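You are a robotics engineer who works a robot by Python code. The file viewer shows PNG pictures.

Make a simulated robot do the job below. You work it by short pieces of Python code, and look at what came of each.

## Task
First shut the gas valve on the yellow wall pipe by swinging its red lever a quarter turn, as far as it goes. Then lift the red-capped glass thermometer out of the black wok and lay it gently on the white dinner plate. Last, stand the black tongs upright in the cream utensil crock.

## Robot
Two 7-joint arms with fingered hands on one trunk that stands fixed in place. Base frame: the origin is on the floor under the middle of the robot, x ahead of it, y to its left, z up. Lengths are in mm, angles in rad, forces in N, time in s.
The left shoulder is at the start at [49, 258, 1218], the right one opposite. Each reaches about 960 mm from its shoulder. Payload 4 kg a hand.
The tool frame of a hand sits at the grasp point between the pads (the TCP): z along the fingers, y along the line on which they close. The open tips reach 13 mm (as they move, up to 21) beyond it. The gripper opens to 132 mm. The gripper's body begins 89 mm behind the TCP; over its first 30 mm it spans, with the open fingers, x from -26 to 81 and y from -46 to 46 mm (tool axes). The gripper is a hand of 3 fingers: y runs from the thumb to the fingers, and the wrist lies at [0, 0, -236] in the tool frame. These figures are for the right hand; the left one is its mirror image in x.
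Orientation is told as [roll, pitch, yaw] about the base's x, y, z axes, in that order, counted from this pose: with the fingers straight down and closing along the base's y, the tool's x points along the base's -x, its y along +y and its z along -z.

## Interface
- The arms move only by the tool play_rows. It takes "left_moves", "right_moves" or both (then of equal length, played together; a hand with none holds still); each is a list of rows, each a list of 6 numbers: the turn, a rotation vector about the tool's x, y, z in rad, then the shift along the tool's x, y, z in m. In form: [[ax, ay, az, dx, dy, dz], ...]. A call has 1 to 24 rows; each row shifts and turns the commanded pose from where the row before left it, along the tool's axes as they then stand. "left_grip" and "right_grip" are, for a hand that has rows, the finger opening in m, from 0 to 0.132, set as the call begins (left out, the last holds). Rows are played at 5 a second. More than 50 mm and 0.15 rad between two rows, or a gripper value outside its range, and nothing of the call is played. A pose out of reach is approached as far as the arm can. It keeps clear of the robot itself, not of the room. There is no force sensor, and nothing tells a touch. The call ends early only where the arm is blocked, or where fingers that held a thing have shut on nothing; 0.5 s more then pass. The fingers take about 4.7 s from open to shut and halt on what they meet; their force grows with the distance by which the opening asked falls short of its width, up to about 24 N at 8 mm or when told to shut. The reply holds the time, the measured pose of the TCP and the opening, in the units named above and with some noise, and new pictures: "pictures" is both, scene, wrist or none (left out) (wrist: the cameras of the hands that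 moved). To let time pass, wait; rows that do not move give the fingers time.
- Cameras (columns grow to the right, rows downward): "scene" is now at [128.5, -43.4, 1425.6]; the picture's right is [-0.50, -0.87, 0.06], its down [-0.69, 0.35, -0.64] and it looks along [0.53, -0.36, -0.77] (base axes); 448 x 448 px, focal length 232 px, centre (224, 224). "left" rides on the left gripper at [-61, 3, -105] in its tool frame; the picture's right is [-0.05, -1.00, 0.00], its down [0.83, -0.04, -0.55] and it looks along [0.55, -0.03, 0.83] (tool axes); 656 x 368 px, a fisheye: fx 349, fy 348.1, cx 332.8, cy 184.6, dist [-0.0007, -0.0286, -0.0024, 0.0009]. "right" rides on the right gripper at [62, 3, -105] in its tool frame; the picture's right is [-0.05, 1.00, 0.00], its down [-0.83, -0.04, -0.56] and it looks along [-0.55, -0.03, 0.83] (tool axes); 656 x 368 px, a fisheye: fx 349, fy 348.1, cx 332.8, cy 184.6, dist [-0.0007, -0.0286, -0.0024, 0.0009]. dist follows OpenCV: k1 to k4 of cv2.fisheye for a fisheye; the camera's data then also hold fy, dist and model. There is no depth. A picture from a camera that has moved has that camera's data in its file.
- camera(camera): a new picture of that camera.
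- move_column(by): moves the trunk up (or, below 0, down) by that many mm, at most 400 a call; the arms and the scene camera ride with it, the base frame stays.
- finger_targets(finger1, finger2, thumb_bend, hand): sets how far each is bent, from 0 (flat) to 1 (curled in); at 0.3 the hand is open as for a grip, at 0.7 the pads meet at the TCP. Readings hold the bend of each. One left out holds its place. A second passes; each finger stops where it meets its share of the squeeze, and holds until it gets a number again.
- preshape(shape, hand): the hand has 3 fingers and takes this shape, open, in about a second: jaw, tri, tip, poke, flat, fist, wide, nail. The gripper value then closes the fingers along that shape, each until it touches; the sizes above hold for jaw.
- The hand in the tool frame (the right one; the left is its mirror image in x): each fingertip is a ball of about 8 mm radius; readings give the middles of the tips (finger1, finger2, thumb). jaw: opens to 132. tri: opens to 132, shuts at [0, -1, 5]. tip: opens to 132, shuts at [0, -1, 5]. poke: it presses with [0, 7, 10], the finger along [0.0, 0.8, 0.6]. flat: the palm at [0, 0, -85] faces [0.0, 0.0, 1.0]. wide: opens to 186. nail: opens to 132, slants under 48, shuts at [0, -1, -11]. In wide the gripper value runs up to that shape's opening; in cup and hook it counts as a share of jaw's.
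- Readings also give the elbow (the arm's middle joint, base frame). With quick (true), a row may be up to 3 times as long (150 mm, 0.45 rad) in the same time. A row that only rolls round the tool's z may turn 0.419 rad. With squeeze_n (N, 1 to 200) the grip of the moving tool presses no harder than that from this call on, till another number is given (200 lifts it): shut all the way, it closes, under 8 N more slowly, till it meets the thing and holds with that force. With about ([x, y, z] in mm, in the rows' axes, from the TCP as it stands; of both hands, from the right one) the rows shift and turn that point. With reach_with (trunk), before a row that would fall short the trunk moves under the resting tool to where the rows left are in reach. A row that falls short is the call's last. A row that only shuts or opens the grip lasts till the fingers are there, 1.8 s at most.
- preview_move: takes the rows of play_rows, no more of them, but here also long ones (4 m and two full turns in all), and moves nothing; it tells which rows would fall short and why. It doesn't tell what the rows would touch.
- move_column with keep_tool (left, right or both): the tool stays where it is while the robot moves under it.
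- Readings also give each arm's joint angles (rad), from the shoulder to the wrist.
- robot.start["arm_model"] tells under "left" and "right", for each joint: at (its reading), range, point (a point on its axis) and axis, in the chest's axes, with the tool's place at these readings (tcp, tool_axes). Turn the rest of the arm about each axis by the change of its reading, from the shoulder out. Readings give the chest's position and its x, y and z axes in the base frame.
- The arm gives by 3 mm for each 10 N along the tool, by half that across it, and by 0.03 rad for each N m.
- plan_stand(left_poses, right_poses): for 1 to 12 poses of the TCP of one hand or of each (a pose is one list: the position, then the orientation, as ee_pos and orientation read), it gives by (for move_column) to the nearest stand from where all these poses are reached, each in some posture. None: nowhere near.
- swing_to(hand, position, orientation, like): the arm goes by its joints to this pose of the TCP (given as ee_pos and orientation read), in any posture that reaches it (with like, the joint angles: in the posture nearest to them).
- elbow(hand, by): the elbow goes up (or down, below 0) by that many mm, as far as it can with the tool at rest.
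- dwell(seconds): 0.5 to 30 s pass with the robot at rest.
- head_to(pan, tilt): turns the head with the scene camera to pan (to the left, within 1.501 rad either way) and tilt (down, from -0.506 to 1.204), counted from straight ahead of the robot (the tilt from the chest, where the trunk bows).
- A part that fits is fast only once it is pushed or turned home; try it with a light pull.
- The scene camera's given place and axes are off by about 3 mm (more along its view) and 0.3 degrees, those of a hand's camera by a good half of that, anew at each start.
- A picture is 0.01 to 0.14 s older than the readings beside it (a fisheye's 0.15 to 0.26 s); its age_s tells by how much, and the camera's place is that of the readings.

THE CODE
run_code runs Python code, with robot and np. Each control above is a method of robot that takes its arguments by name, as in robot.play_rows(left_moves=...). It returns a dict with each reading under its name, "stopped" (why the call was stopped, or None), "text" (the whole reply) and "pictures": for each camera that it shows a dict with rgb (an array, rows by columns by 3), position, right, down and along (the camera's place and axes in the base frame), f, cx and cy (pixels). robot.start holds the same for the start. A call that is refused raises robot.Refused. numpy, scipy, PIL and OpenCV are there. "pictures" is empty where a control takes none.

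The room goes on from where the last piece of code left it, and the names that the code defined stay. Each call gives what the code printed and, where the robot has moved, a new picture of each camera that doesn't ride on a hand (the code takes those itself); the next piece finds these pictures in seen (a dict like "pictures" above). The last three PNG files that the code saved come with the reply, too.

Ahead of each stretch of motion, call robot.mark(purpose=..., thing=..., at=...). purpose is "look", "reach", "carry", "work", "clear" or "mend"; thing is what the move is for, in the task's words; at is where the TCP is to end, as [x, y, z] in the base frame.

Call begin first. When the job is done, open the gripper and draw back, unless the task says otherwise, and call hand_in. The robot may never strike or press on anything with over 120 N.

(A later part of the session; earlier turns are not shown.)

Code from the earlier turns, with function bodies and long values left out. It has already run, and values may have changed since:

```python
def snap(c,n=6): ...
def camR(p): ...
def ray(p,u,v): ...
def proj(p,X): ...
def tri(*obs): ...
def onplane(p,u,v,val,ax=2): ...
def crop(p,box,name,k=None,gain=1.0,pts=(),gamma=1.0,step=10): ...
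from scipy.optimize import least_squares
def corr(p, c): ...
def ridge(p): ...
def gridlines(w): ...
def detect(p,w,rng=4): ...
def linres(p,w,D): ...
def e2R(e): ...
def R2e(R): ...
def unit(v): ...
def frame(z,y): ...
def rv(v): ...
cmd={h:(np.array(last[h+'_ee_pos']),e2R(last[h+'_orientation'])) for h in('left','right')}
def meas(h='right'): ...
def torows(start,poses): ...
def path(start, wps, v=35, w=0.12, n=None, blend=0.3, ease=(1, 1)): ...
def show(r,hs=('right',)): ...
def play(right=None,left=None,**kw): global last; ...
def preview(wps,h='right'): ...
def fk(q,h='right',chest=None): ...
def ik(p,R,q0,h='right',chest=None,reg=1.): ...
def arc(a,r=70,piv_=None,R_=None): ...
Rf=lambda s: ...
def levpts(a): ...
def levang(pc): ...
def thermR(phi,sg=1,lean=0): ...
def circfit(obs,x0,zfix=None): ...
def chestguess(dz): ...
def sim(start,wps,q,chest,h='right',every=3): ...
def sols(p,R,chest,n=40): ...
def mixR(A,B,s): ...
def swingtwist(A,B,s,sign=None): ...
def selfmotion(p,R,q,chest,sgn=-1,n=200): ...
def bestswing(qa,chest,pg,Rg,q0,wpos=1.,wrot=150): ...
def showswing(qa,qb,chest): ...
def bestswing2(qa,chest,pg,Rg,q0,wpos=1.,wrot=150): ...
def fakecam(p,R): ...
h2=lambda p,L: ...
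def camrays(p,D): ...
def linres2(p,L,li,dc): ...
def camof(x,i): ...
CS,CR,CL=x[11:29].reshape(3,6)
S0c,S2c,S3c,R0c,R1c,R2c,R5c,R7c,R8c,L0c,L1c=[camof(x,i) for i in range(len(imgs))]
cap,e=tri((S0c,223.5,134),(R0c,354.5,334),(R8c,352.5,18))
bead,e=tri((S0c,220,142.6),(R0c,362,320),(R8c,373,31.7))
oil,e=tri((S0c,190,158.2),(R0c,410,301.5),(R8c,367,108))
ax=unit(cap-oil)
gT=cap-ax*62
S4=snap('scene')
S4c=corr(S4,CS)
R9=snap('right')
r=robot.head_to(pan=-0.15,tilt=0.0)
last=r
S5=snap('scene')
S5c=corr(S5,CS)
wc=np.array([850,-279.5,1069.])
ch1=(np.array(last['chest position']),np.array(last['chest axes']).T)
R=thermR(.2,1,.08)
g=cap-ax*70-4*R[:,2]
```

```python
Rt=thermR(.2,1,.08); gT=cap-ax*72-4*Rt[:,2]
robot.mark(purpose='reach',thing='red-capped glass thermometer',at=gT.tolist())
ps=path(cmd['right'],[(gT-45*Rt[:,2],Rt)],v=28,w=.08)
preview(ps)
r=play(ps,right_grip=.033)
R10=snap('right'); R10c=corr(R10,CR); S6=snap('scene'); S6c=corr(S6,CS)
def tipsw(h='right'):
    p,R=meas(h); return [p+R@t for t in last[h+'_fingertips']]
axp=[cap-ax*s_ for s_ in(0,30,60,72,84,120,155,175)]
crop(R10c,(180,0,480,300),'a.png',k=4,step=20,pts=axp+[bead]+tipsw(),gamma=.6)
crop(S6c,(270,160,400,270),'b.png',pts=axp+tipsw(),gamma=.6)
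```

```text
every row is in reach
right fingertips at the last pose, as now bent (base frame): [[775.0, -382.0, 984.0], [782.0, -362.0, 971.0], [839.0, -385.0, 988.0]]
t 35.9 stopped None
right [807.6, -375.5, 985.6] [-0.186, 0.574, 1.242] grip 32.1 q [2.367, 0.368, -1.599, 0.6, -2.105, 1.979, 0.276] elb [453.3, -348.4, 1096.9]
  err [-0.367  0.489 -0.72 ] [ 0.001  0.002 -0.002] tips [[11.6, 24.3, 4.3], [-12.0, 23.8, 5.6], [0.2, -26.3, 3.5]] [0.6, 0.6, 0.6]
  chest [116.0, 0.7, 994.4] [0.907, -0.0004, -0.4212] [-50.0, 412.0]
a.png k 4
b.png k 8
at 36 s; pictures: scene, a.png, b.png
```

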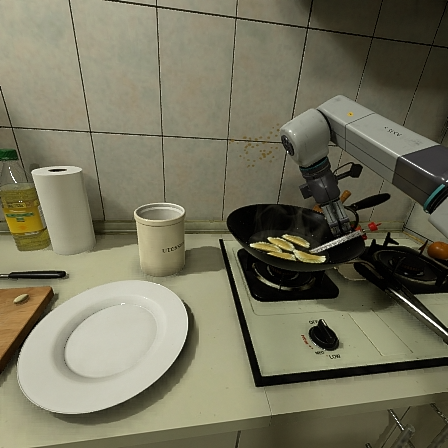

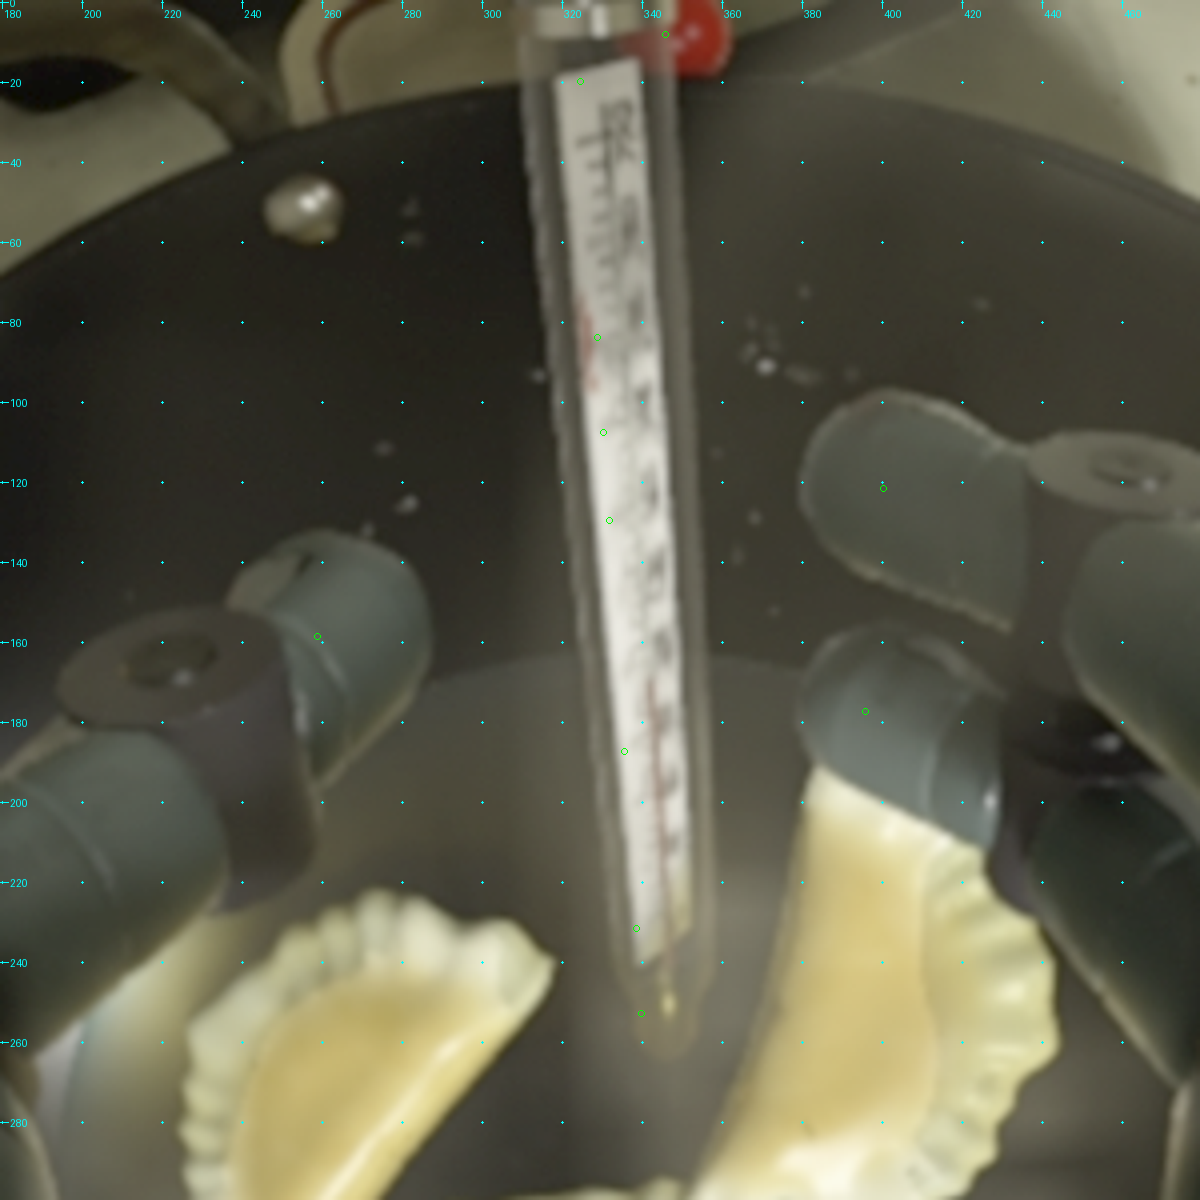

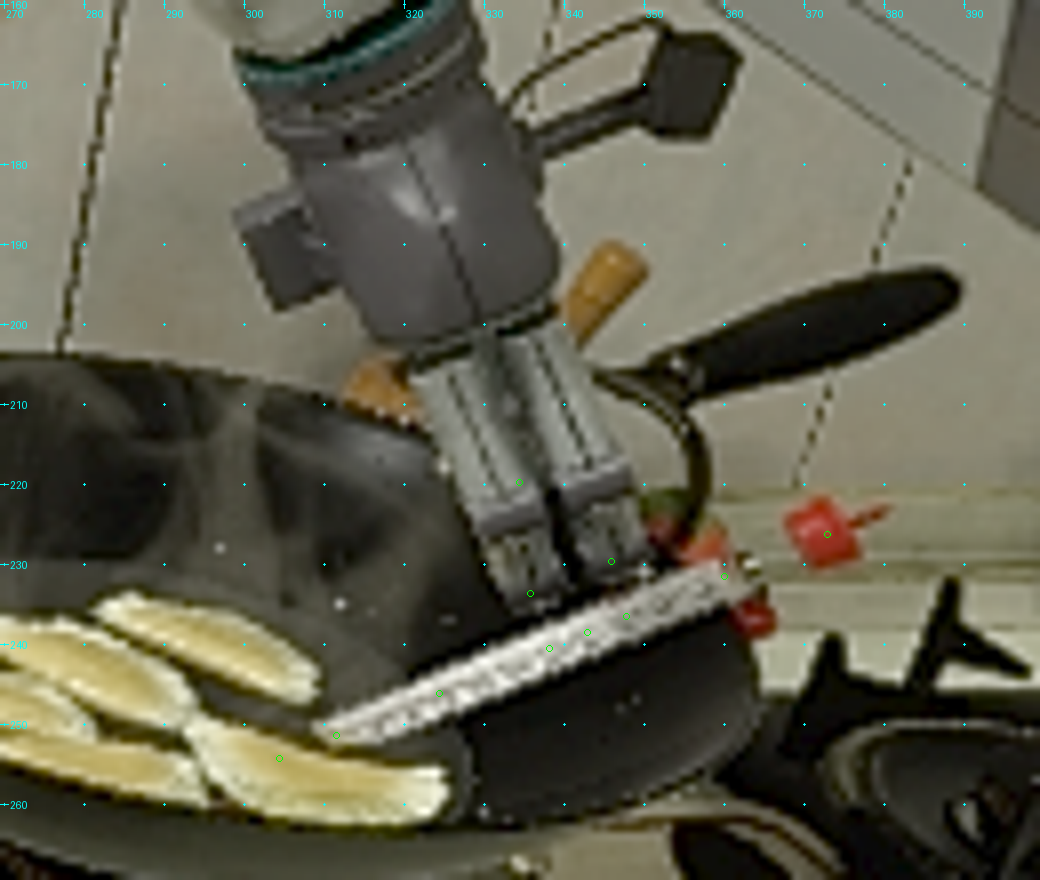

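```python
def linefit(obs,A0,d0):
    e1=unit(np.cross(d0,[.3,.2,.9])); e2=np.cross(d0,e1)
    def L(x): return A0+x[0]*e1+x[1]*e2,unit(d0+x[2]*e1+x[3]*e2)
    def f(x):
        A,d=L(x); r=[]
        for p,u,v in obs:
            o,w=ray(p,u,v); r.append(p['f']*w@unit(np.cross(A-o,d)))
        return r
    s=least_squares(f,np.zeros(4),x_scale=[1,1,.01,.01]); return (*L(s.x),np.round(s.fun,1))
obs=[(R10c,*a) for a in[(329,18),(335.6,100),(341.3,180),(344.5,230),(345.7,260)]]+[(S6c,*a) for a in[(372,226),(359,231.6),(340,239.6),(320,248)]]+[(S5c,*a) for a in[(371.8,225.7),(359,231.5),(340,239.3),(320,247.7)]]+[(R8c,352.5,18),(R8c,367,112)]
cap,ax,e=linefit(obs,cap,ax); print(cap,ax,e)
def salong(p,u,v,A,d):
    o,w=ray(p,u,v); s=np.linalg.lstsq(np.c_[d,-w],o-A,rcond=None)[0]; return s[0],np.linalg.norm(A+d*s[0]-o-w*s[1])
print('bulb end',salong(R10c,345.7,265,cap,ax),'radius',salong(R10c,318,100,cap,ax),salong(R10c,353,100,cap,ax),'ring',salong(S5c,380.5,222.5,cap,ax))
Rt=thermR(.2,1,.06); gT=cap-ax*72-3.5*Rt[:,2]-1.0*Rt[:,1]; print(gT)
robot.mark(purpose='reach',thing='red-capped glass thermometer',at=gT.tolist())
r=play(path(cmd['right'],[(gT,Rt)],v=12))
R11=snap('right'); R11c=corr(R11,CR); S7=snap('scene'); S7c=corr(S7,CS)
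axp=[cap-ax*s_ for s_ in(0,30,60,72,84,120,155,175)]
crop(R11c,(180,0,480,300),'a.png',k=4,step=20,pts=axp+tipsw(),gamma=.6)
crop(S7c,(290,190,390,270),'b.png',pts=axp+tipsw(),gamma=.6)
```

```text
[ 787.097 -456.312  990.375] [-0.259 -0.76   0.596] [-0.4  0.2  0.3  0.2 -0.5 -0.6 -0.3 -0.1  0.2 -0.5 -0.1  0.   0.2  0.5 -0.1]
bulb end (np.float64(-182.60284406677658), np.float64(0.5281602183406584)) radius (np.float64(-66.33614175961347), np.float64(7.873628555074753)) (np.float64(-67.53151455419754), np.float64(7.983097682646567)) ring (np.float64(18.30326399361624), np.float64(0.7169214089314905))
[ 806.678 -399.8    950.501]
t 37.4 stopped None
right [806.6, -398.5, 949.6] [-0.19, 0.576, 1.251] grip 32.1 q [2.321, 0.466, -1.606, 0.719, -2.094, 1.941, 0.318] elb [447.6, -379.3, 1075.3]
  err [-0.078  1.3   -0.901] [ 0.004  0.    -0.006] tips [[11.6, 24.3, 4.3], [-12.0, 23.8, 5.6], [0.2, -26.3, 3.5]] [0.6, 0.6, 0.6]
  chest [116.0, 0.5, 994.4] [0.907, -0.0003, -0.4212] [-50.0, 412.0]
a.png k 4
b.png k 11
at 37 s; pictures: scene, a.png, b.png
```

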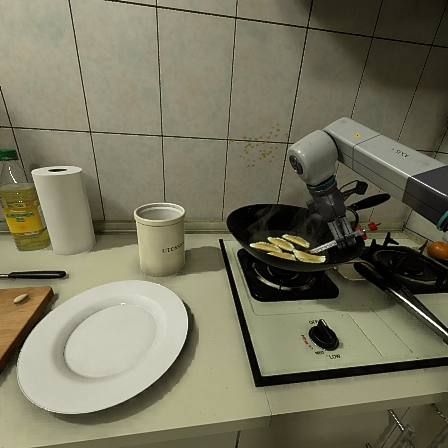

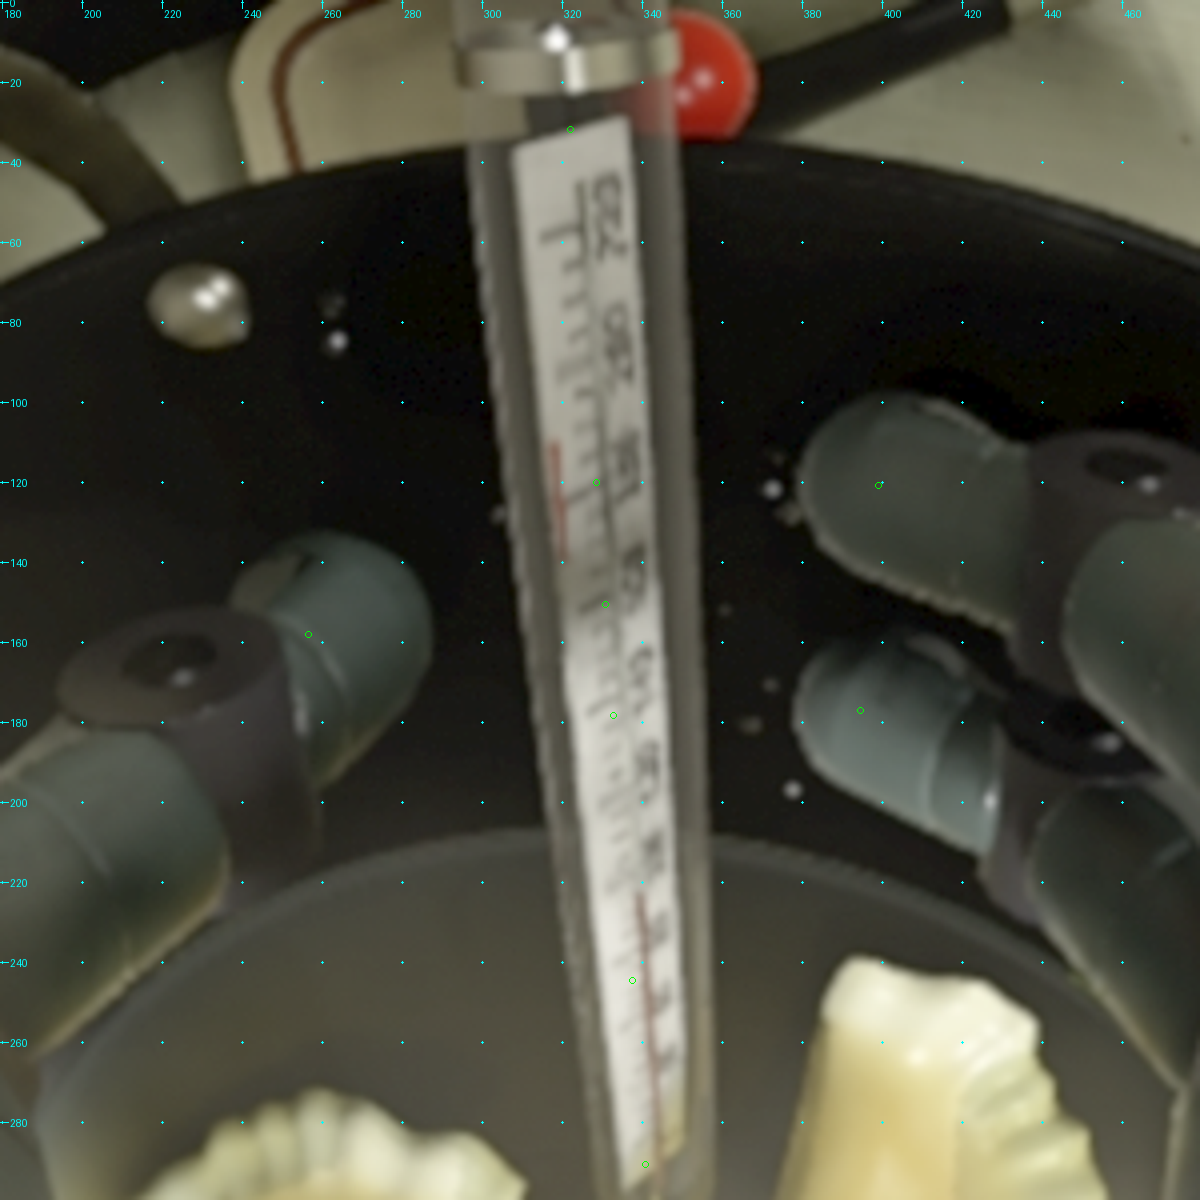

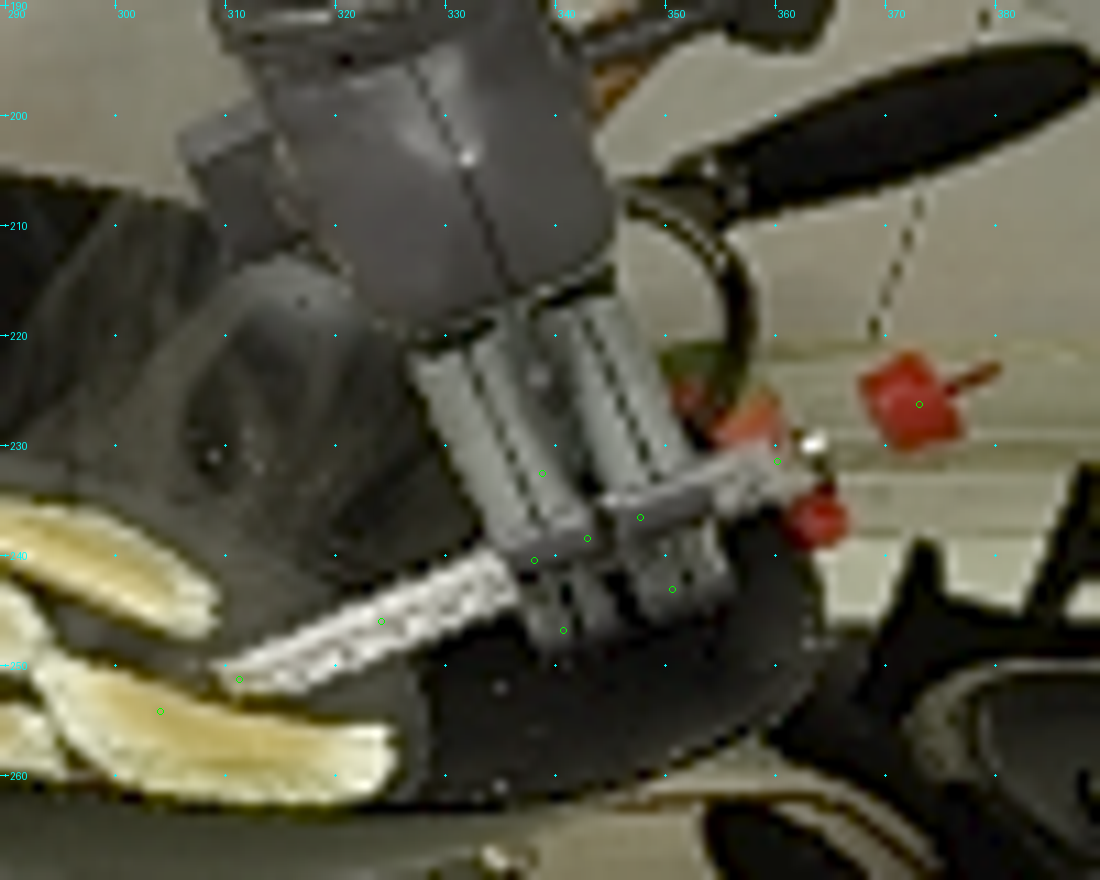

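```python
r=play([cmd['right']],right_grip=0,squeeze_n=9)
R12=snap('right'); R12c=corr(R12,CR); S8=snap('scene'); S8c=corr(S8,CS)
crop(R12c,(180,0,480,330),'a.png',k=3,step=20,pts=axp+tipsw(),gamma=.6)
crop(S8c,(290,190,390,270),'b.png',k=8,pts=axp+tipsw(),gamma=.6)
crop(S5c,(10,270,205,425),'c.png',k=6,gamma=2.5,gain=1.4)
```

```text
t 39.2 stopped None
right [806.6, -398.5, 949.9] [-0.19, 0.576, 1.252] grip 9.6 q [2.321, 0.466, -1.606, 0.717, -2.094, 1.941, 0.316] elb [446.4, -381.3, 1075.2]
  err [-0.078  1.3   -0.601] [ 0.004  0.    -0.005] tips [[12.7, 10.4, 4.4], [-12.3, 11.6, 6.4], [0.7, -16.9, 4.0]] [0.68, 0.68, 0.66]
  chest [115.9, 0.5, 994.5] [0.907, -0.0004, -0.4211] [-50.0, 412.0]
a.png k 3
b.png k 8
c.png k 6
at 39 s; pictures: scene, a.png, b.png, c.png
```

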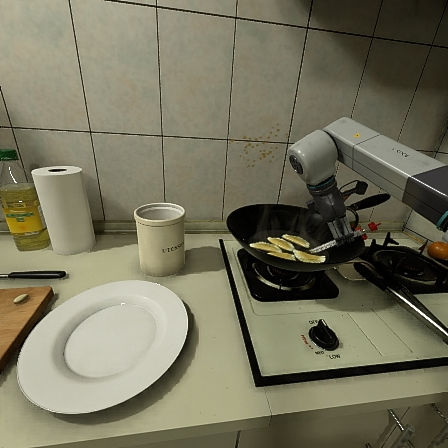

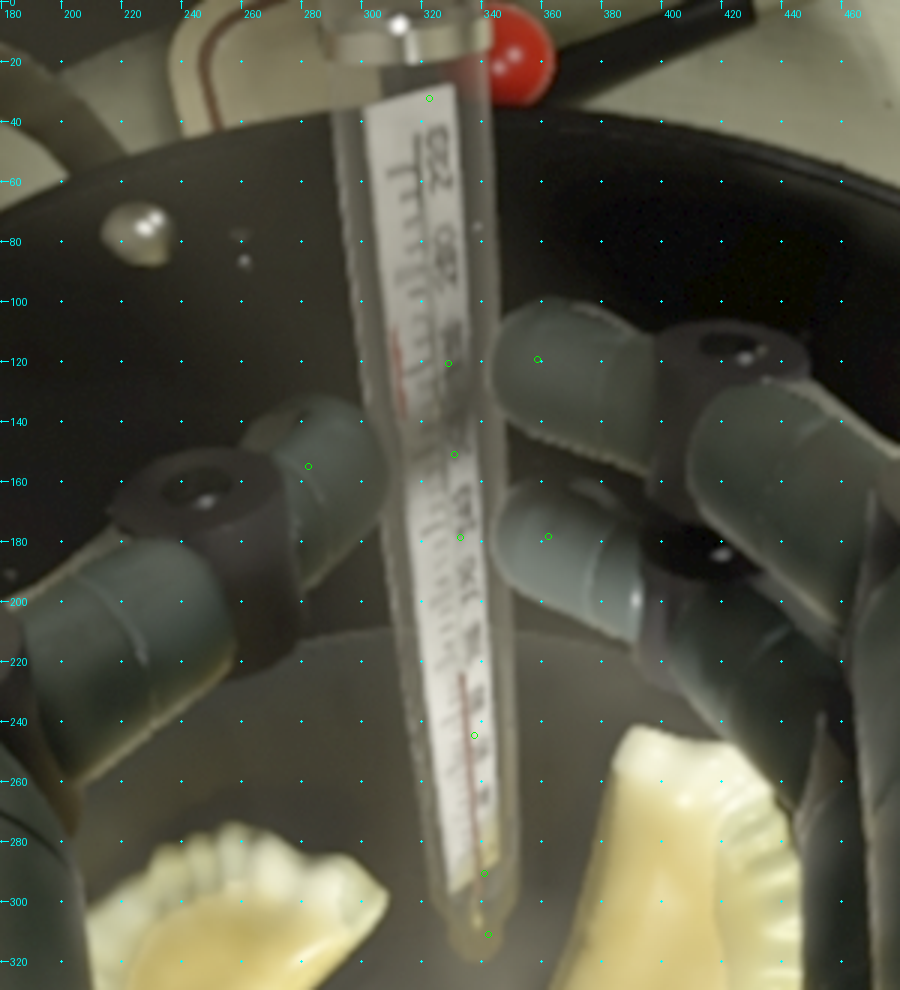

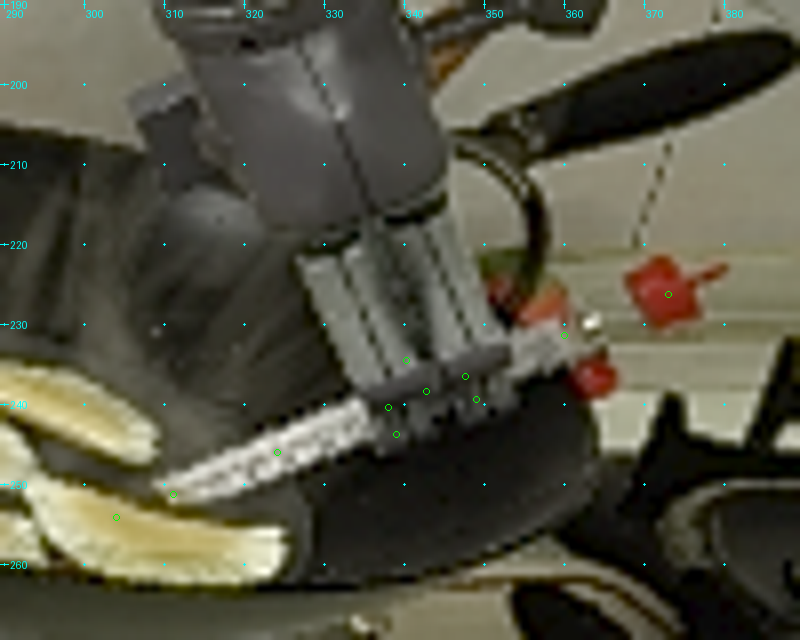

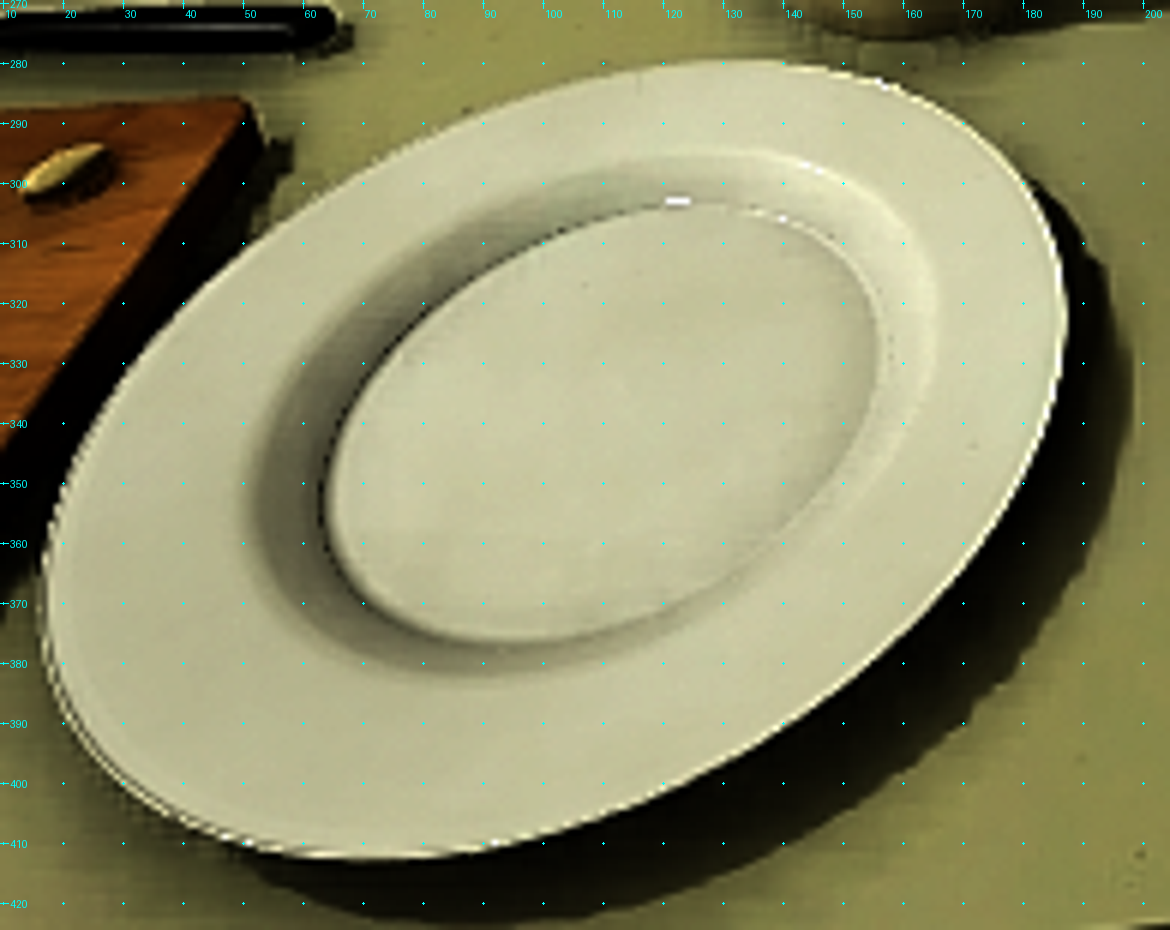

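```python
robot.mark(purpose='carry',thing='red-capped glass thermometer',at=[660,100,852])
Rp=frame([0,0,-1],[-0.94,0.34,0])
ps=path(cmd['right'],[(gT+[-3,-7,30],Rt),(gT+[-15,-5,85],mixR(Rt,Rp,.25))],v=15,w=.05)
preview(ps)
r=play(ps)
R13=snap('right'); R13c=corr(R13,CR); S9=snap('scene'); S9c=corr(S9,CS)
axT=[Rt.T@(a-gT) for a in axp]; p,R=meas(); axw=[p+R@a for a in axT]
crop(R13c,(180,0,480,330),'a.png',k=3,step=20,pts=axw+tipsw(),gamma=.6)
crop(S9c,(280,150,400,270),'b.png',k=8,pts=axw+tipsw(),gamma=.6)
rimS5=[(S5c,*a) for a in[(16,372),(30,331.5),(60,303),(100,283.7),(135,279.2),(170,289),(187.6,322),(175,362),(140,391.5),(100,409.3),(70,413),(30,402)]]
print('plate',circfit(rimS5+[(S0c,*a) for a in[(12.3,263),(20,280.5),(50,288.7),(80,281),(100,268),(118.3,235),(108,215.5),(85,209.7),(50,218.5),(25,237.5)]]+h2(L1c,[(988,2),(965,100),(985,195),(1040,265),(1110,287),(1180,248),(1216,140)])+h2(R8c,[(756,655),(775,615),(830,605),(900,625),(945,655),(790,730)]),[620,50,840,130]))
print('well',circfit([(S5c,*a) for a in[(63.3,352),(70,332.5),(90,314),(122,303),(145,308),(156,327),(150,347),(120,371),(95,377.5),(72,371)]]+[(S0c,*a) for a in[(41.3,255),(60,272),(80,266.5),(98.7,242),(80,227.7),(60,231)]]+h2(L1c,[(1020,110),(1045,190),(1098,214),(1145,185),(1160,125),(1135,52),(1085,27),(1037,52)]),[620,50,822,130]))
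print('shoulder',circfit([(S5c,*a) for a in[(50,353),(60,326),(80,307),(105,296.5),(130,293.7),(155,302),(166.5,322),(160,344),(120,377),(90,383),(62,375)]]+[(S0c,*a) for a in[(31.5,256),(55,274.5),(82,220.3),(104.5,239),(50,229)]]+[(R0c,*a) for a in[(614,170.5),(631,190),(621,214),(603,229)]]+h2(R8c,[(812,672),(850,642),(900,652)]),[620,50,822,130]))
```

```text
every row is in reach
right fingertips at the last pose, as now bent (base frame): [[778.0, -415.0, 1035.0], [785.0, -394.0, 1024.0], [808.0, -411.0, 1034.0]]
t 41.2 stopped None
right [792.4, -405.7, 1035.0] [-0.144, 0.435, 1.259] grip 9.6 q [2.442, 0.407, -1.545, 0.501, -2.056, 2.007, 0.166] elb [440.7, -364.3, 1115.6]
  err [ 0.722 -0.9   -0.501] [-0.001 -0.002  0.001] tips [[12.7, 10.4, 4.4], [-12.3, 11.6, 6.4], [0.7, -16.9, 4.0]] [0.68, 0.68, 0.66]
  chest [115.8, 0.4, 994.5] [0.9071, -0.0003, -0.421] [-50.0, 412.0]
a.png k 3
b.png k 8
plate (array([666.163, 118.742, 847.485, 135.593]), array([-0.6,  0.2,  1. ,  2.4,  0.3, -1. , -1.9,  2.6, -0.3,  0.1, -0.3,  0.6, -1.1, -0.2, -0.1, -0.1, -0.7, -0.6,  0.7, -1.5, -5. , -6.1, -1.1, -2.3,  0.2,
        1.2,  0.8, -2.3, -2.3, -1.7,  2.6,  4.2,  2.9, -1.5, 11.1]))
well (array([663.953, 120.45 , 831.498,  77.077]), array([-0.9, -0. ,  0.7,  1.7, -0.4, -1.1,  0.5,  0.5,  1.2,  0. , -3.6,  0.8,  0.9, -0.6, -2. ,  3.9, -1.8,  3.2,  0.5, -2.4, -2.4,  3.5,  0.2, -2.4]))
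shoulder (array([661.279, 117.08 , 843.787,  92.46 ]), array([  1.3,   5.2,   9.3,   6.6,   3.2,  -0.2,   0.5,  -0.3,  -0.1,  -1.1,  -1.3,   2. ,  -1.5,   3.3,   0.2,   6.9,   0.1,  -4.4,  -5. , -11.5, -17.3,
        -1. ,   5.3]))
at 41 s; pictures: scene, a.png, b.png
```

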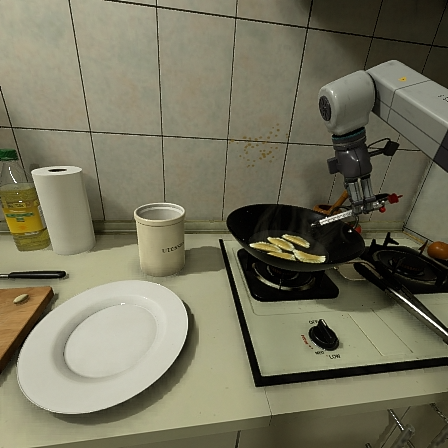

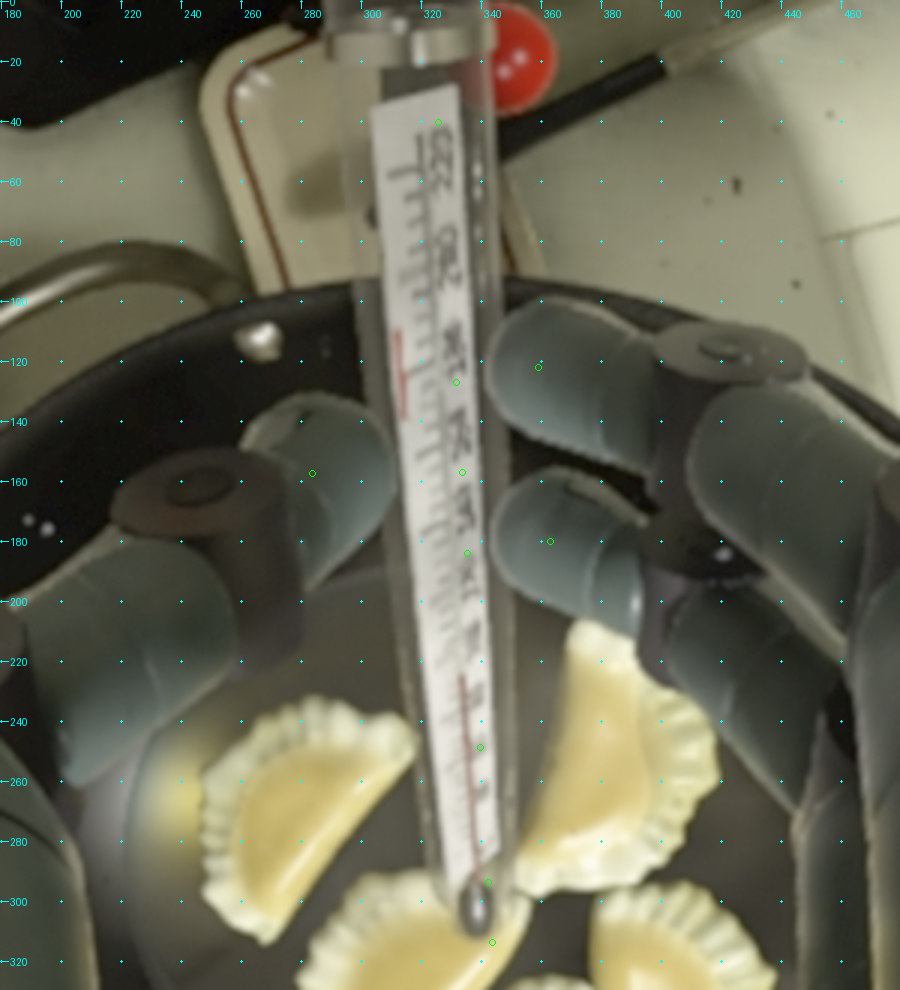

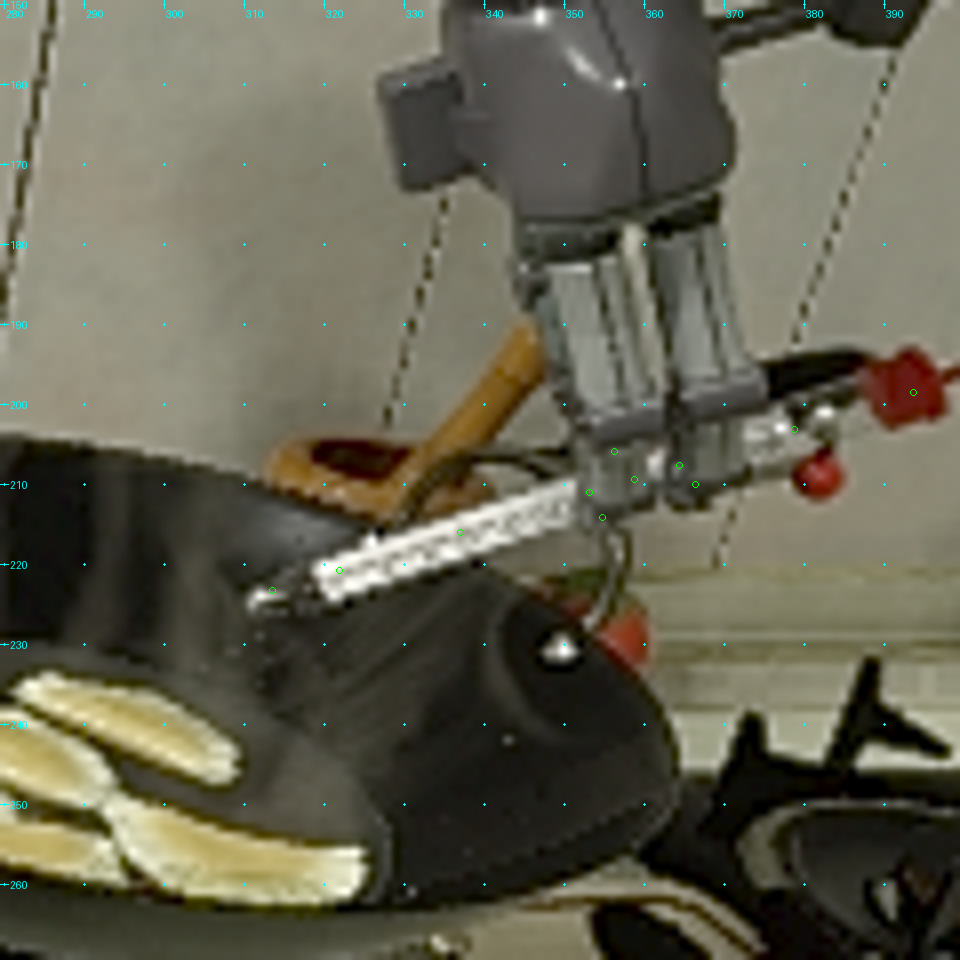

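```python
axt=Rt.T@ax; capT=Rt.T@(cap-gT)+[0,-3,0]; print(axt,capT)
pc=np.array([666,119.])
def placeR(yawdir,slope,roll=0):
    d=unit([*yawdir,0]); a=np.cos(slope)*d+np.sin(slope)*np.array([0,0,1.])
    y=np.cross([0,0,-1],d); A=np.c_[a,y,np.cross(a,y)]
    yt=unit(np.array([0,1.,0])-axt*axt[1]); B=np.c_[axt,yt,np.cross(axt,yt)]
    return rv(a*roll)@A@B.T
dirc=unit([-.34,-.94]); Rp=placeR(dirc,.04)
pP=np.r_[pc+dirc*88,851.5]-Rp@capT; print(pP,Rp)
wps=[([735,-200,1025],mixR(cmd['right'][1],Rp,.85)),([675,50,975],Rp),(pP+[0,0,28],Rp)]
ps=path(cmd['right'],wps,v=33,w=.08,blend=.5); print(len(ps))
preview(ps)
preview(wps+[(pP,Rp)])
q=sim(cmd['right'],wps+[(pP,Rp)],np.array(last['right_joint angles']),ch1,every=2)
def wokclear(X):
    r_=np.linalg.norm(X[:2]-[850,-280]); return np.hypot(r_-170,X[2]-960) if r_>170 else X[2]-960
print([round(min(wokclear(p+R@(capT-axt*s_)) for s_ in range(-20,190,10))) for p,R in ps])
```

```text
[ 0.998 -0.    -0.06 ] [71.87  -2.    -0.817]
[658.634 104.514 852.12 ] [[-0.34  -0.94   0.007]
 [-0.94   0.34   0.019]
 [-0.02  -0.    -1.   ]]
20
every row is in reach
right fingertips at the last pose, as now bent (base frame): [[645.0, 97.0, 875.0], [653.0, 119.0, 874.0], [675.0, 99.0, 876.0]]
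every row is in reach
right fingertips at the last pose, as now bent (base frame): [[645.0, 97.0, 847.0], [653.0, 120.0, 846.0], [675.0, 99.0, 848.0]]
   [ 783. -372. 1034.] [ 2.5   0.4  -1.78  0.54 -1.74  1.98  0.26] 0.0 [ 437. -360. 1129.] [ 781. -282. 1252.]
   [ 764. -306. 1030.] [ 2.53  0.42 -1.83  0.67 -1.51  1.98  0.46] 0.0 [ 432. -365. 1136.] [ 764. -245. 1259.]
   [ 746. -241. 1027.] [ 2.51  0.43 -1.75  0.78 -1.4   1.97  0.65] 0.0 [ 433. -368. 1131.] [ 746. -209. 1261.]
   [ 729. -175. 1019.] [ 2.49  0.4  -1.69  0.88 -1.32  1.93  0.82] 0.0 [ 438. -361. 1126.] [ 728. -163. 1255.]
   [ 713. -110. 1007.] [ 2.46  0.34 -1.66  0.93 -1.28  1.89  0.96] 0.0 [ 447. -339. 1123.] [ 712. -104. 1243.]
   [698. -45. 994.] [ 2.44  0.24 -1.64  0.94 -1.25  1.85  1.07] 0.0 [ 455. -307. 1120.] [ 696.  -43. 1230.]
   [682.  20. 981.] [ 2.42  0.13 -1.63  0.91 -1.23  1.81  1.16] 0.0 [ 461. -268. 1116.] [ 681.   17. 1217.]
   [670.  68. 944.] [ 2.38  0.05 -1.64  0.93 -1.23  1.74  1.24] 0.0 [ 467. -242. 1101.] [ 668.   64. 1180.]
   [660. 101. 885.] [ 2.31  0.   -1.67  0.96 -1.26  1.65  1.31] 0.0 [ 474. -226. 1077.] [ 658.   97. 1122.]
   [659. 105. 852.] [ 2.26  0.01 -1.69  1.   -1.28  1.6   1.33] 0.0 [ 478. -228. 1063.] [ 657.  100. 1088.]
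[23, 26, 30, 34, 38, 41, 43, 49, 51, 52, 54, 64, 82, 104, 127, 148, 168, 188, 206, 216]
at 41 s; pictures: scene
```

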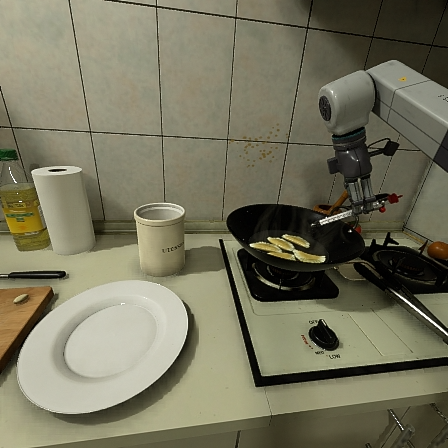

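```python
robot.mark(purpose='carry',thing='red-capped glass thermometer',at=pP.tolist())
ps=path(cmd['right'],wps,n=22,blend=.5)
r=play(ps)
R14=snap('right'); R14c=corr(R14,CR); S10=snap('scene'); S10c=corr(S10,CS); L2=snap('left'); L2c=corr(L2,CL)
def thw():
    p,R=meas(); return [p+R@(capT-axt*s_) for s_ in(0,30,72,120,160,183)]
def circ(c,z,r_,n=24): return [[c[0]+r_*np.cos(t),c[1]+r_*np.sin(t),z] for t in np.linspace(0,2*np.pi,n,endpoint=False)]
pl=circ(pc,830,77)+circ(pc,840,93)+circ(pc,847,135.5)
crop(R14c,(0,0,656,368),'a.png',k=2,step=40,pts=thw()+tipsw()+pl,gamma=1.3)
crop(S10c,(10,250,205,425),'b.png',k=6,pts=thw()+tipsw()+pl,gamma=1.2)
crop(L2c,(0,0,656,368),'c.png',k=2,step=40,pts=thw()+pl)
```

```text
t 46.7 stopped None
right [658.8, 105.9, 880.4] [0.004, -0.015, 1.222] grip 9.3 q [2.293, -0.003, -1.642, 0.963, -1.285, 1.658, 1.319] elb [472.9, -225.5, 1071.9]
  err [0.166 1.386 0.28 ] [-0.003  0.005 -0.002] tips [[12.7, 10.4, 4.4], [-12.3, 11.6, 6.4], [0.7, -16.9, 4.0]] [0.68, 0.68, 0.66]
  chest [115.4, 1.7, 992.3] [0.9064, -0.0009, -0.4225] [-50.0, 412.0]
a.png k 2
b.png k 6
c.png k 2
at 47 s; pictures: scene, a.png, b.png, c.png
```

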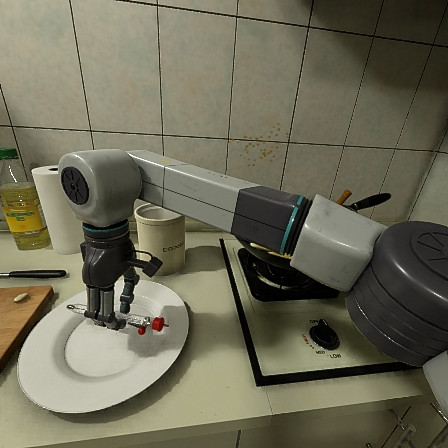

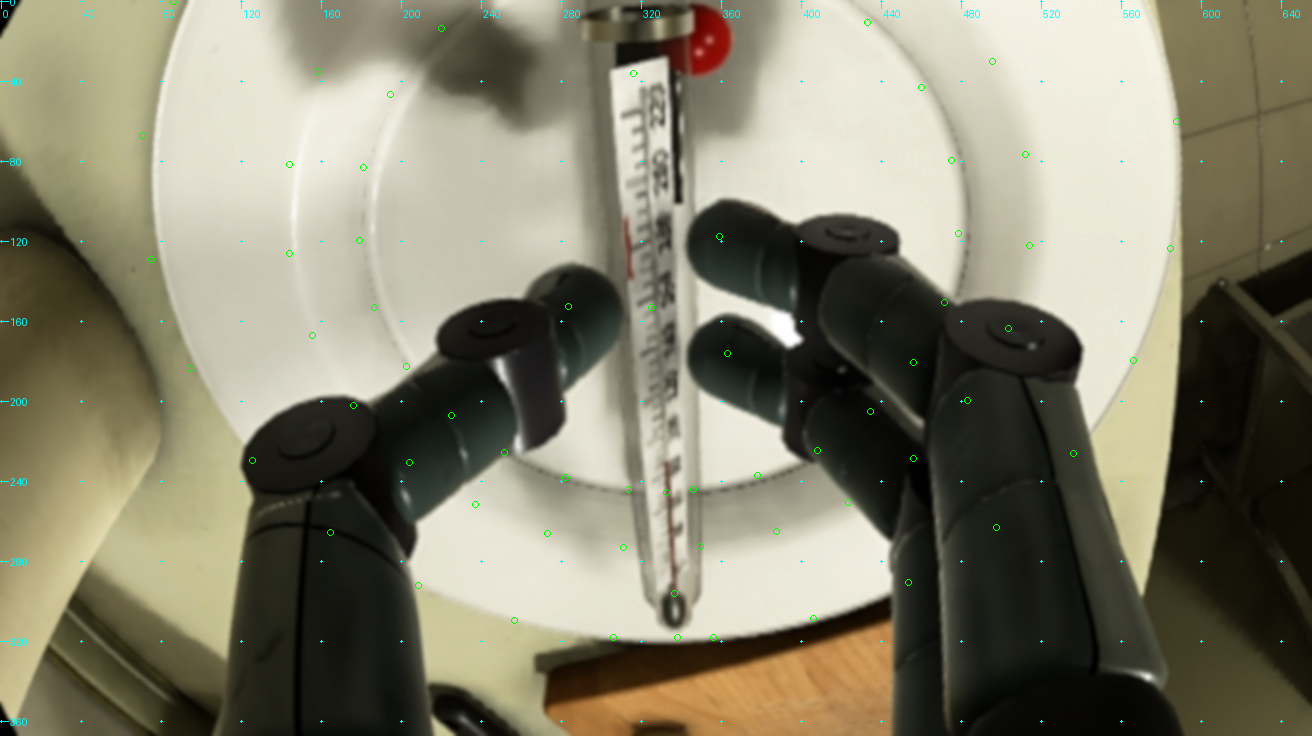

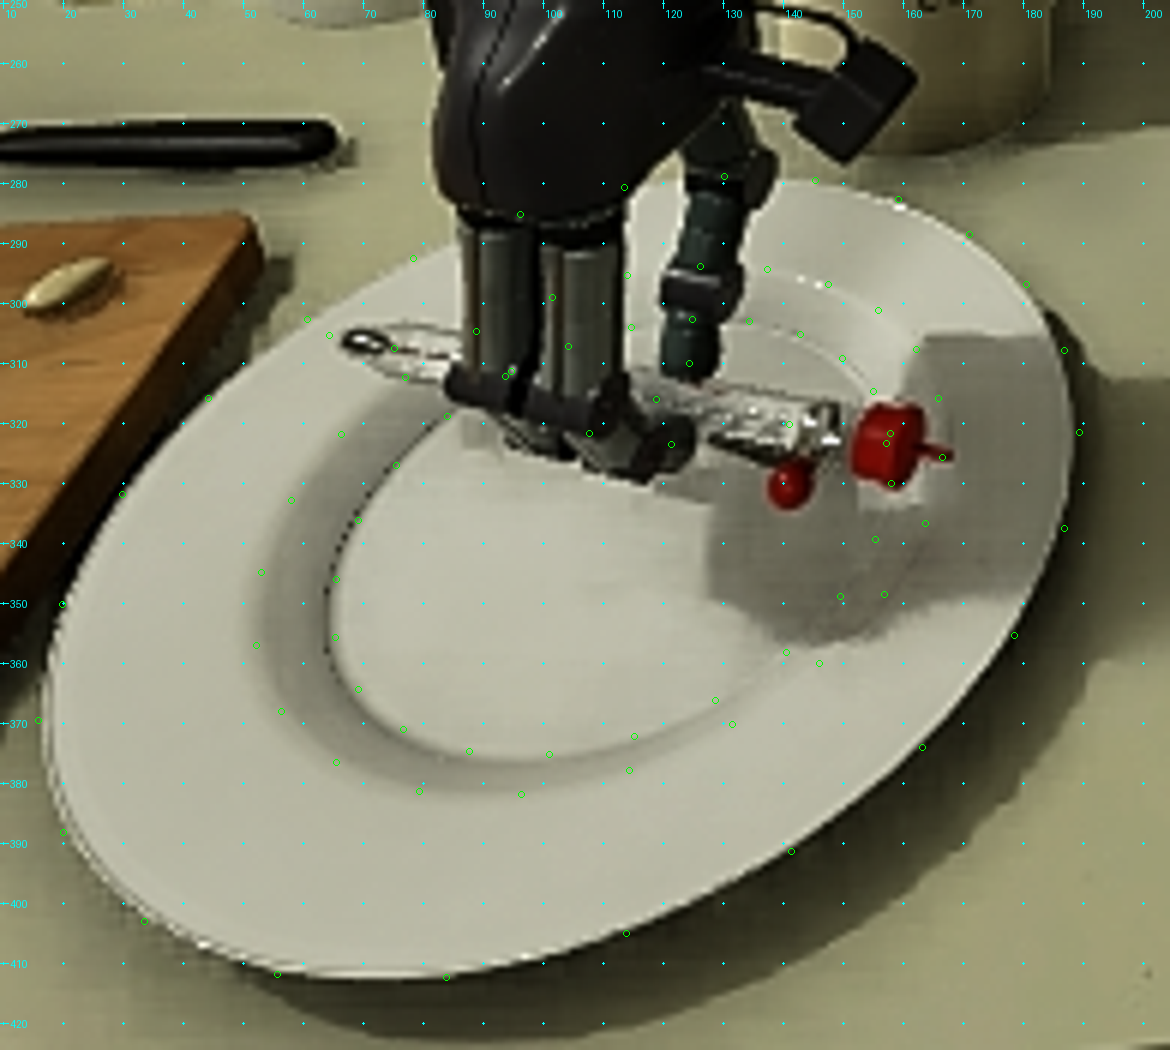

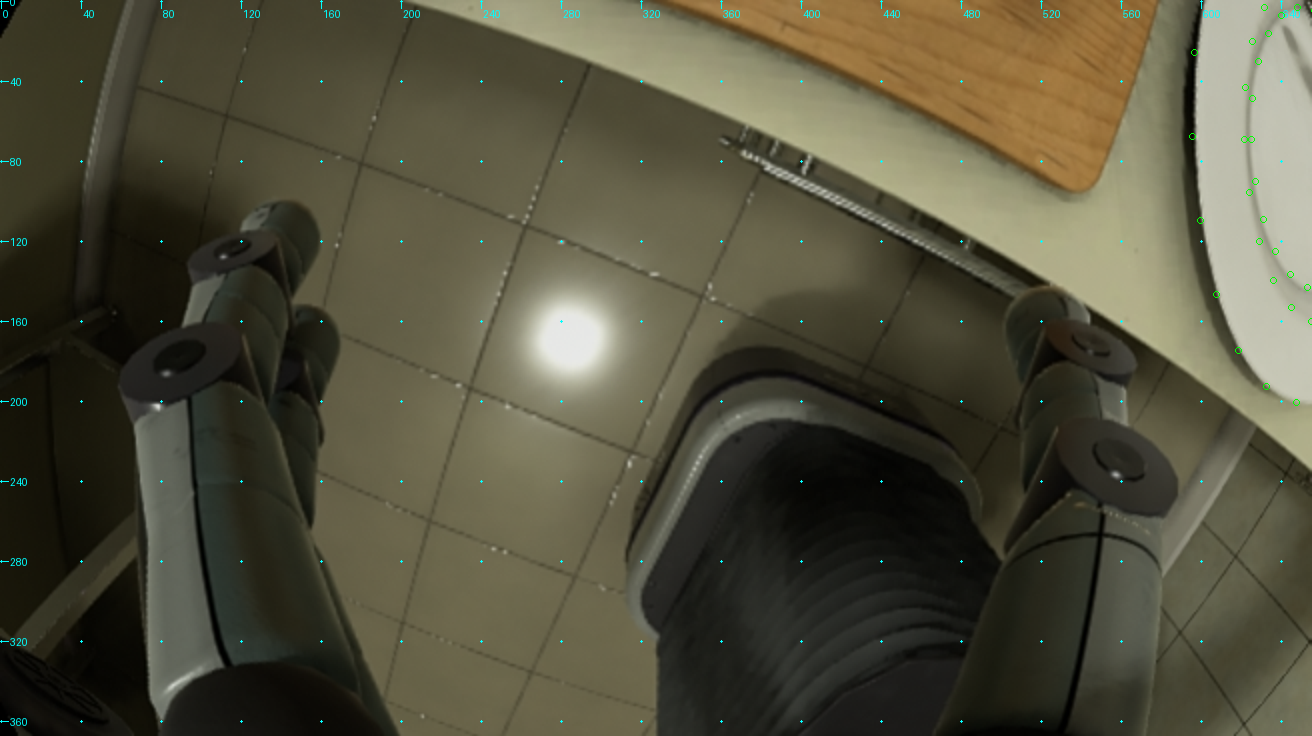

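```python
print('well',circfit([(S10c,*a) for a in[(63.5,352),(70,333),(83,318.5),(135,303.3),(155,317),(120,371),(95,376.8),(72,370.5)]]+h2(R14c,[(365,200),(385,105),(445,28),(368,270),(560,472),(760,480),(970,210),(935,90),(880,22)]),[660,120,830,77]))
print('shoulder',circfit([(S10c,*a) for a in[(51.5,353),(61,326),(145,296),(90,382),(62,374)]]+h2(R14c,[(293,210),(300,120),(310,320),(1040,210),(1020,100),(560,545),(760,548)]),[660,120,840,92]))
print('bulb',tri((S10c,70.3,306.5),(R14c,336.5,305)),'bead',tri((S10c,141.2,330),(R14c,347.5,19)),'band',tri((S10c,146.5,321),(R14c,318.5,19)))
A,d,e=linefit([(S10c,70.3,306.5),(S10c,157.5,323.7),(S10c,146.5,321),(R14c,336.5,305),(R14c,318.5,19)],thw()[0],meas()[1]@axt); print(A,d,e,thw()[0])
pP2=pP+[-2,0,0.5]
r=play([(pP2+[0,0,h],Rp) for h in(24,18,12,8,5,3,1.3,0)])
R15=snap('right'); R15c=corr(R15,CR); S11=snap('scene'); S11c=corr(S11,CS)
crop(R15c,(180,0,480,345),'a.png',k=3,step=20,pts=thw()+tipsw(),gamma=1.3)
crop(S11c,(45,290,185,380),'b.png',k=8,pts=thw()+tipsw(),gamma=1.2)
```

```text
well (array([663.722, 119.8  , 831.247,  77.409]), array([-0. ,  0.3,  1.5,  0.5, -1.2, -0.5,  0.1,  0.4, -0.3,  1.2,  0.4,  0.1, -2. , -0.4, -0. , -0. , -0. ]))
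shoulder (array([664.046, 120.255, 844.02 ,  92.085]), array([-1.2,  0.3, -0.4,  1.1, -0.3, -0.8,  1.4, -0.8, -0.7,  0.1,  0.7,  0.7]))
bulb (array([695.236, 198.26 , 871.2  ]), [[0.1, 0.3], [-0.3, 0.9]]) bead (array([635.951,  65.353, 867.489]), [[-0.4, 0.0], [-1.0, -1.8]]) band (array([643.873,  58.796, 878.867]), [[-1.5, 0.1], [-4.1, -6.6]])
[634.91   38.187 881.788] [-0.351 -0.935  0.056] [ 0.   0.2 -0.2 -0.   0. ] [636.118  37.669 880.131]
t 48.5 stopped None
right [657.1, 104.6, 854.4] [0.004, -0.015, 1.222] grip 9.3 q [2.258, 0.012, -1.658, 1.005, -1.304, 1.62, 1.339] elb [474.8, -231.9, 1061.5]
  err [0.466 0.086 1.78 ] [-0.003  0.005 -0.002] tips [[12.7, 10.4, 4.4], [-12.3, 11.6, 6.4], [0.7, -16.9, 4.0]] [0.68, 0.68, 0.66]
  chest [115.1, 1.6, 992.4] [0.9066, -0.0009, -0.4221] [-50.0, 412.0]
a.png k 3
b.png k 8
at 48 s; pictures: scene, a.png, b.png
```

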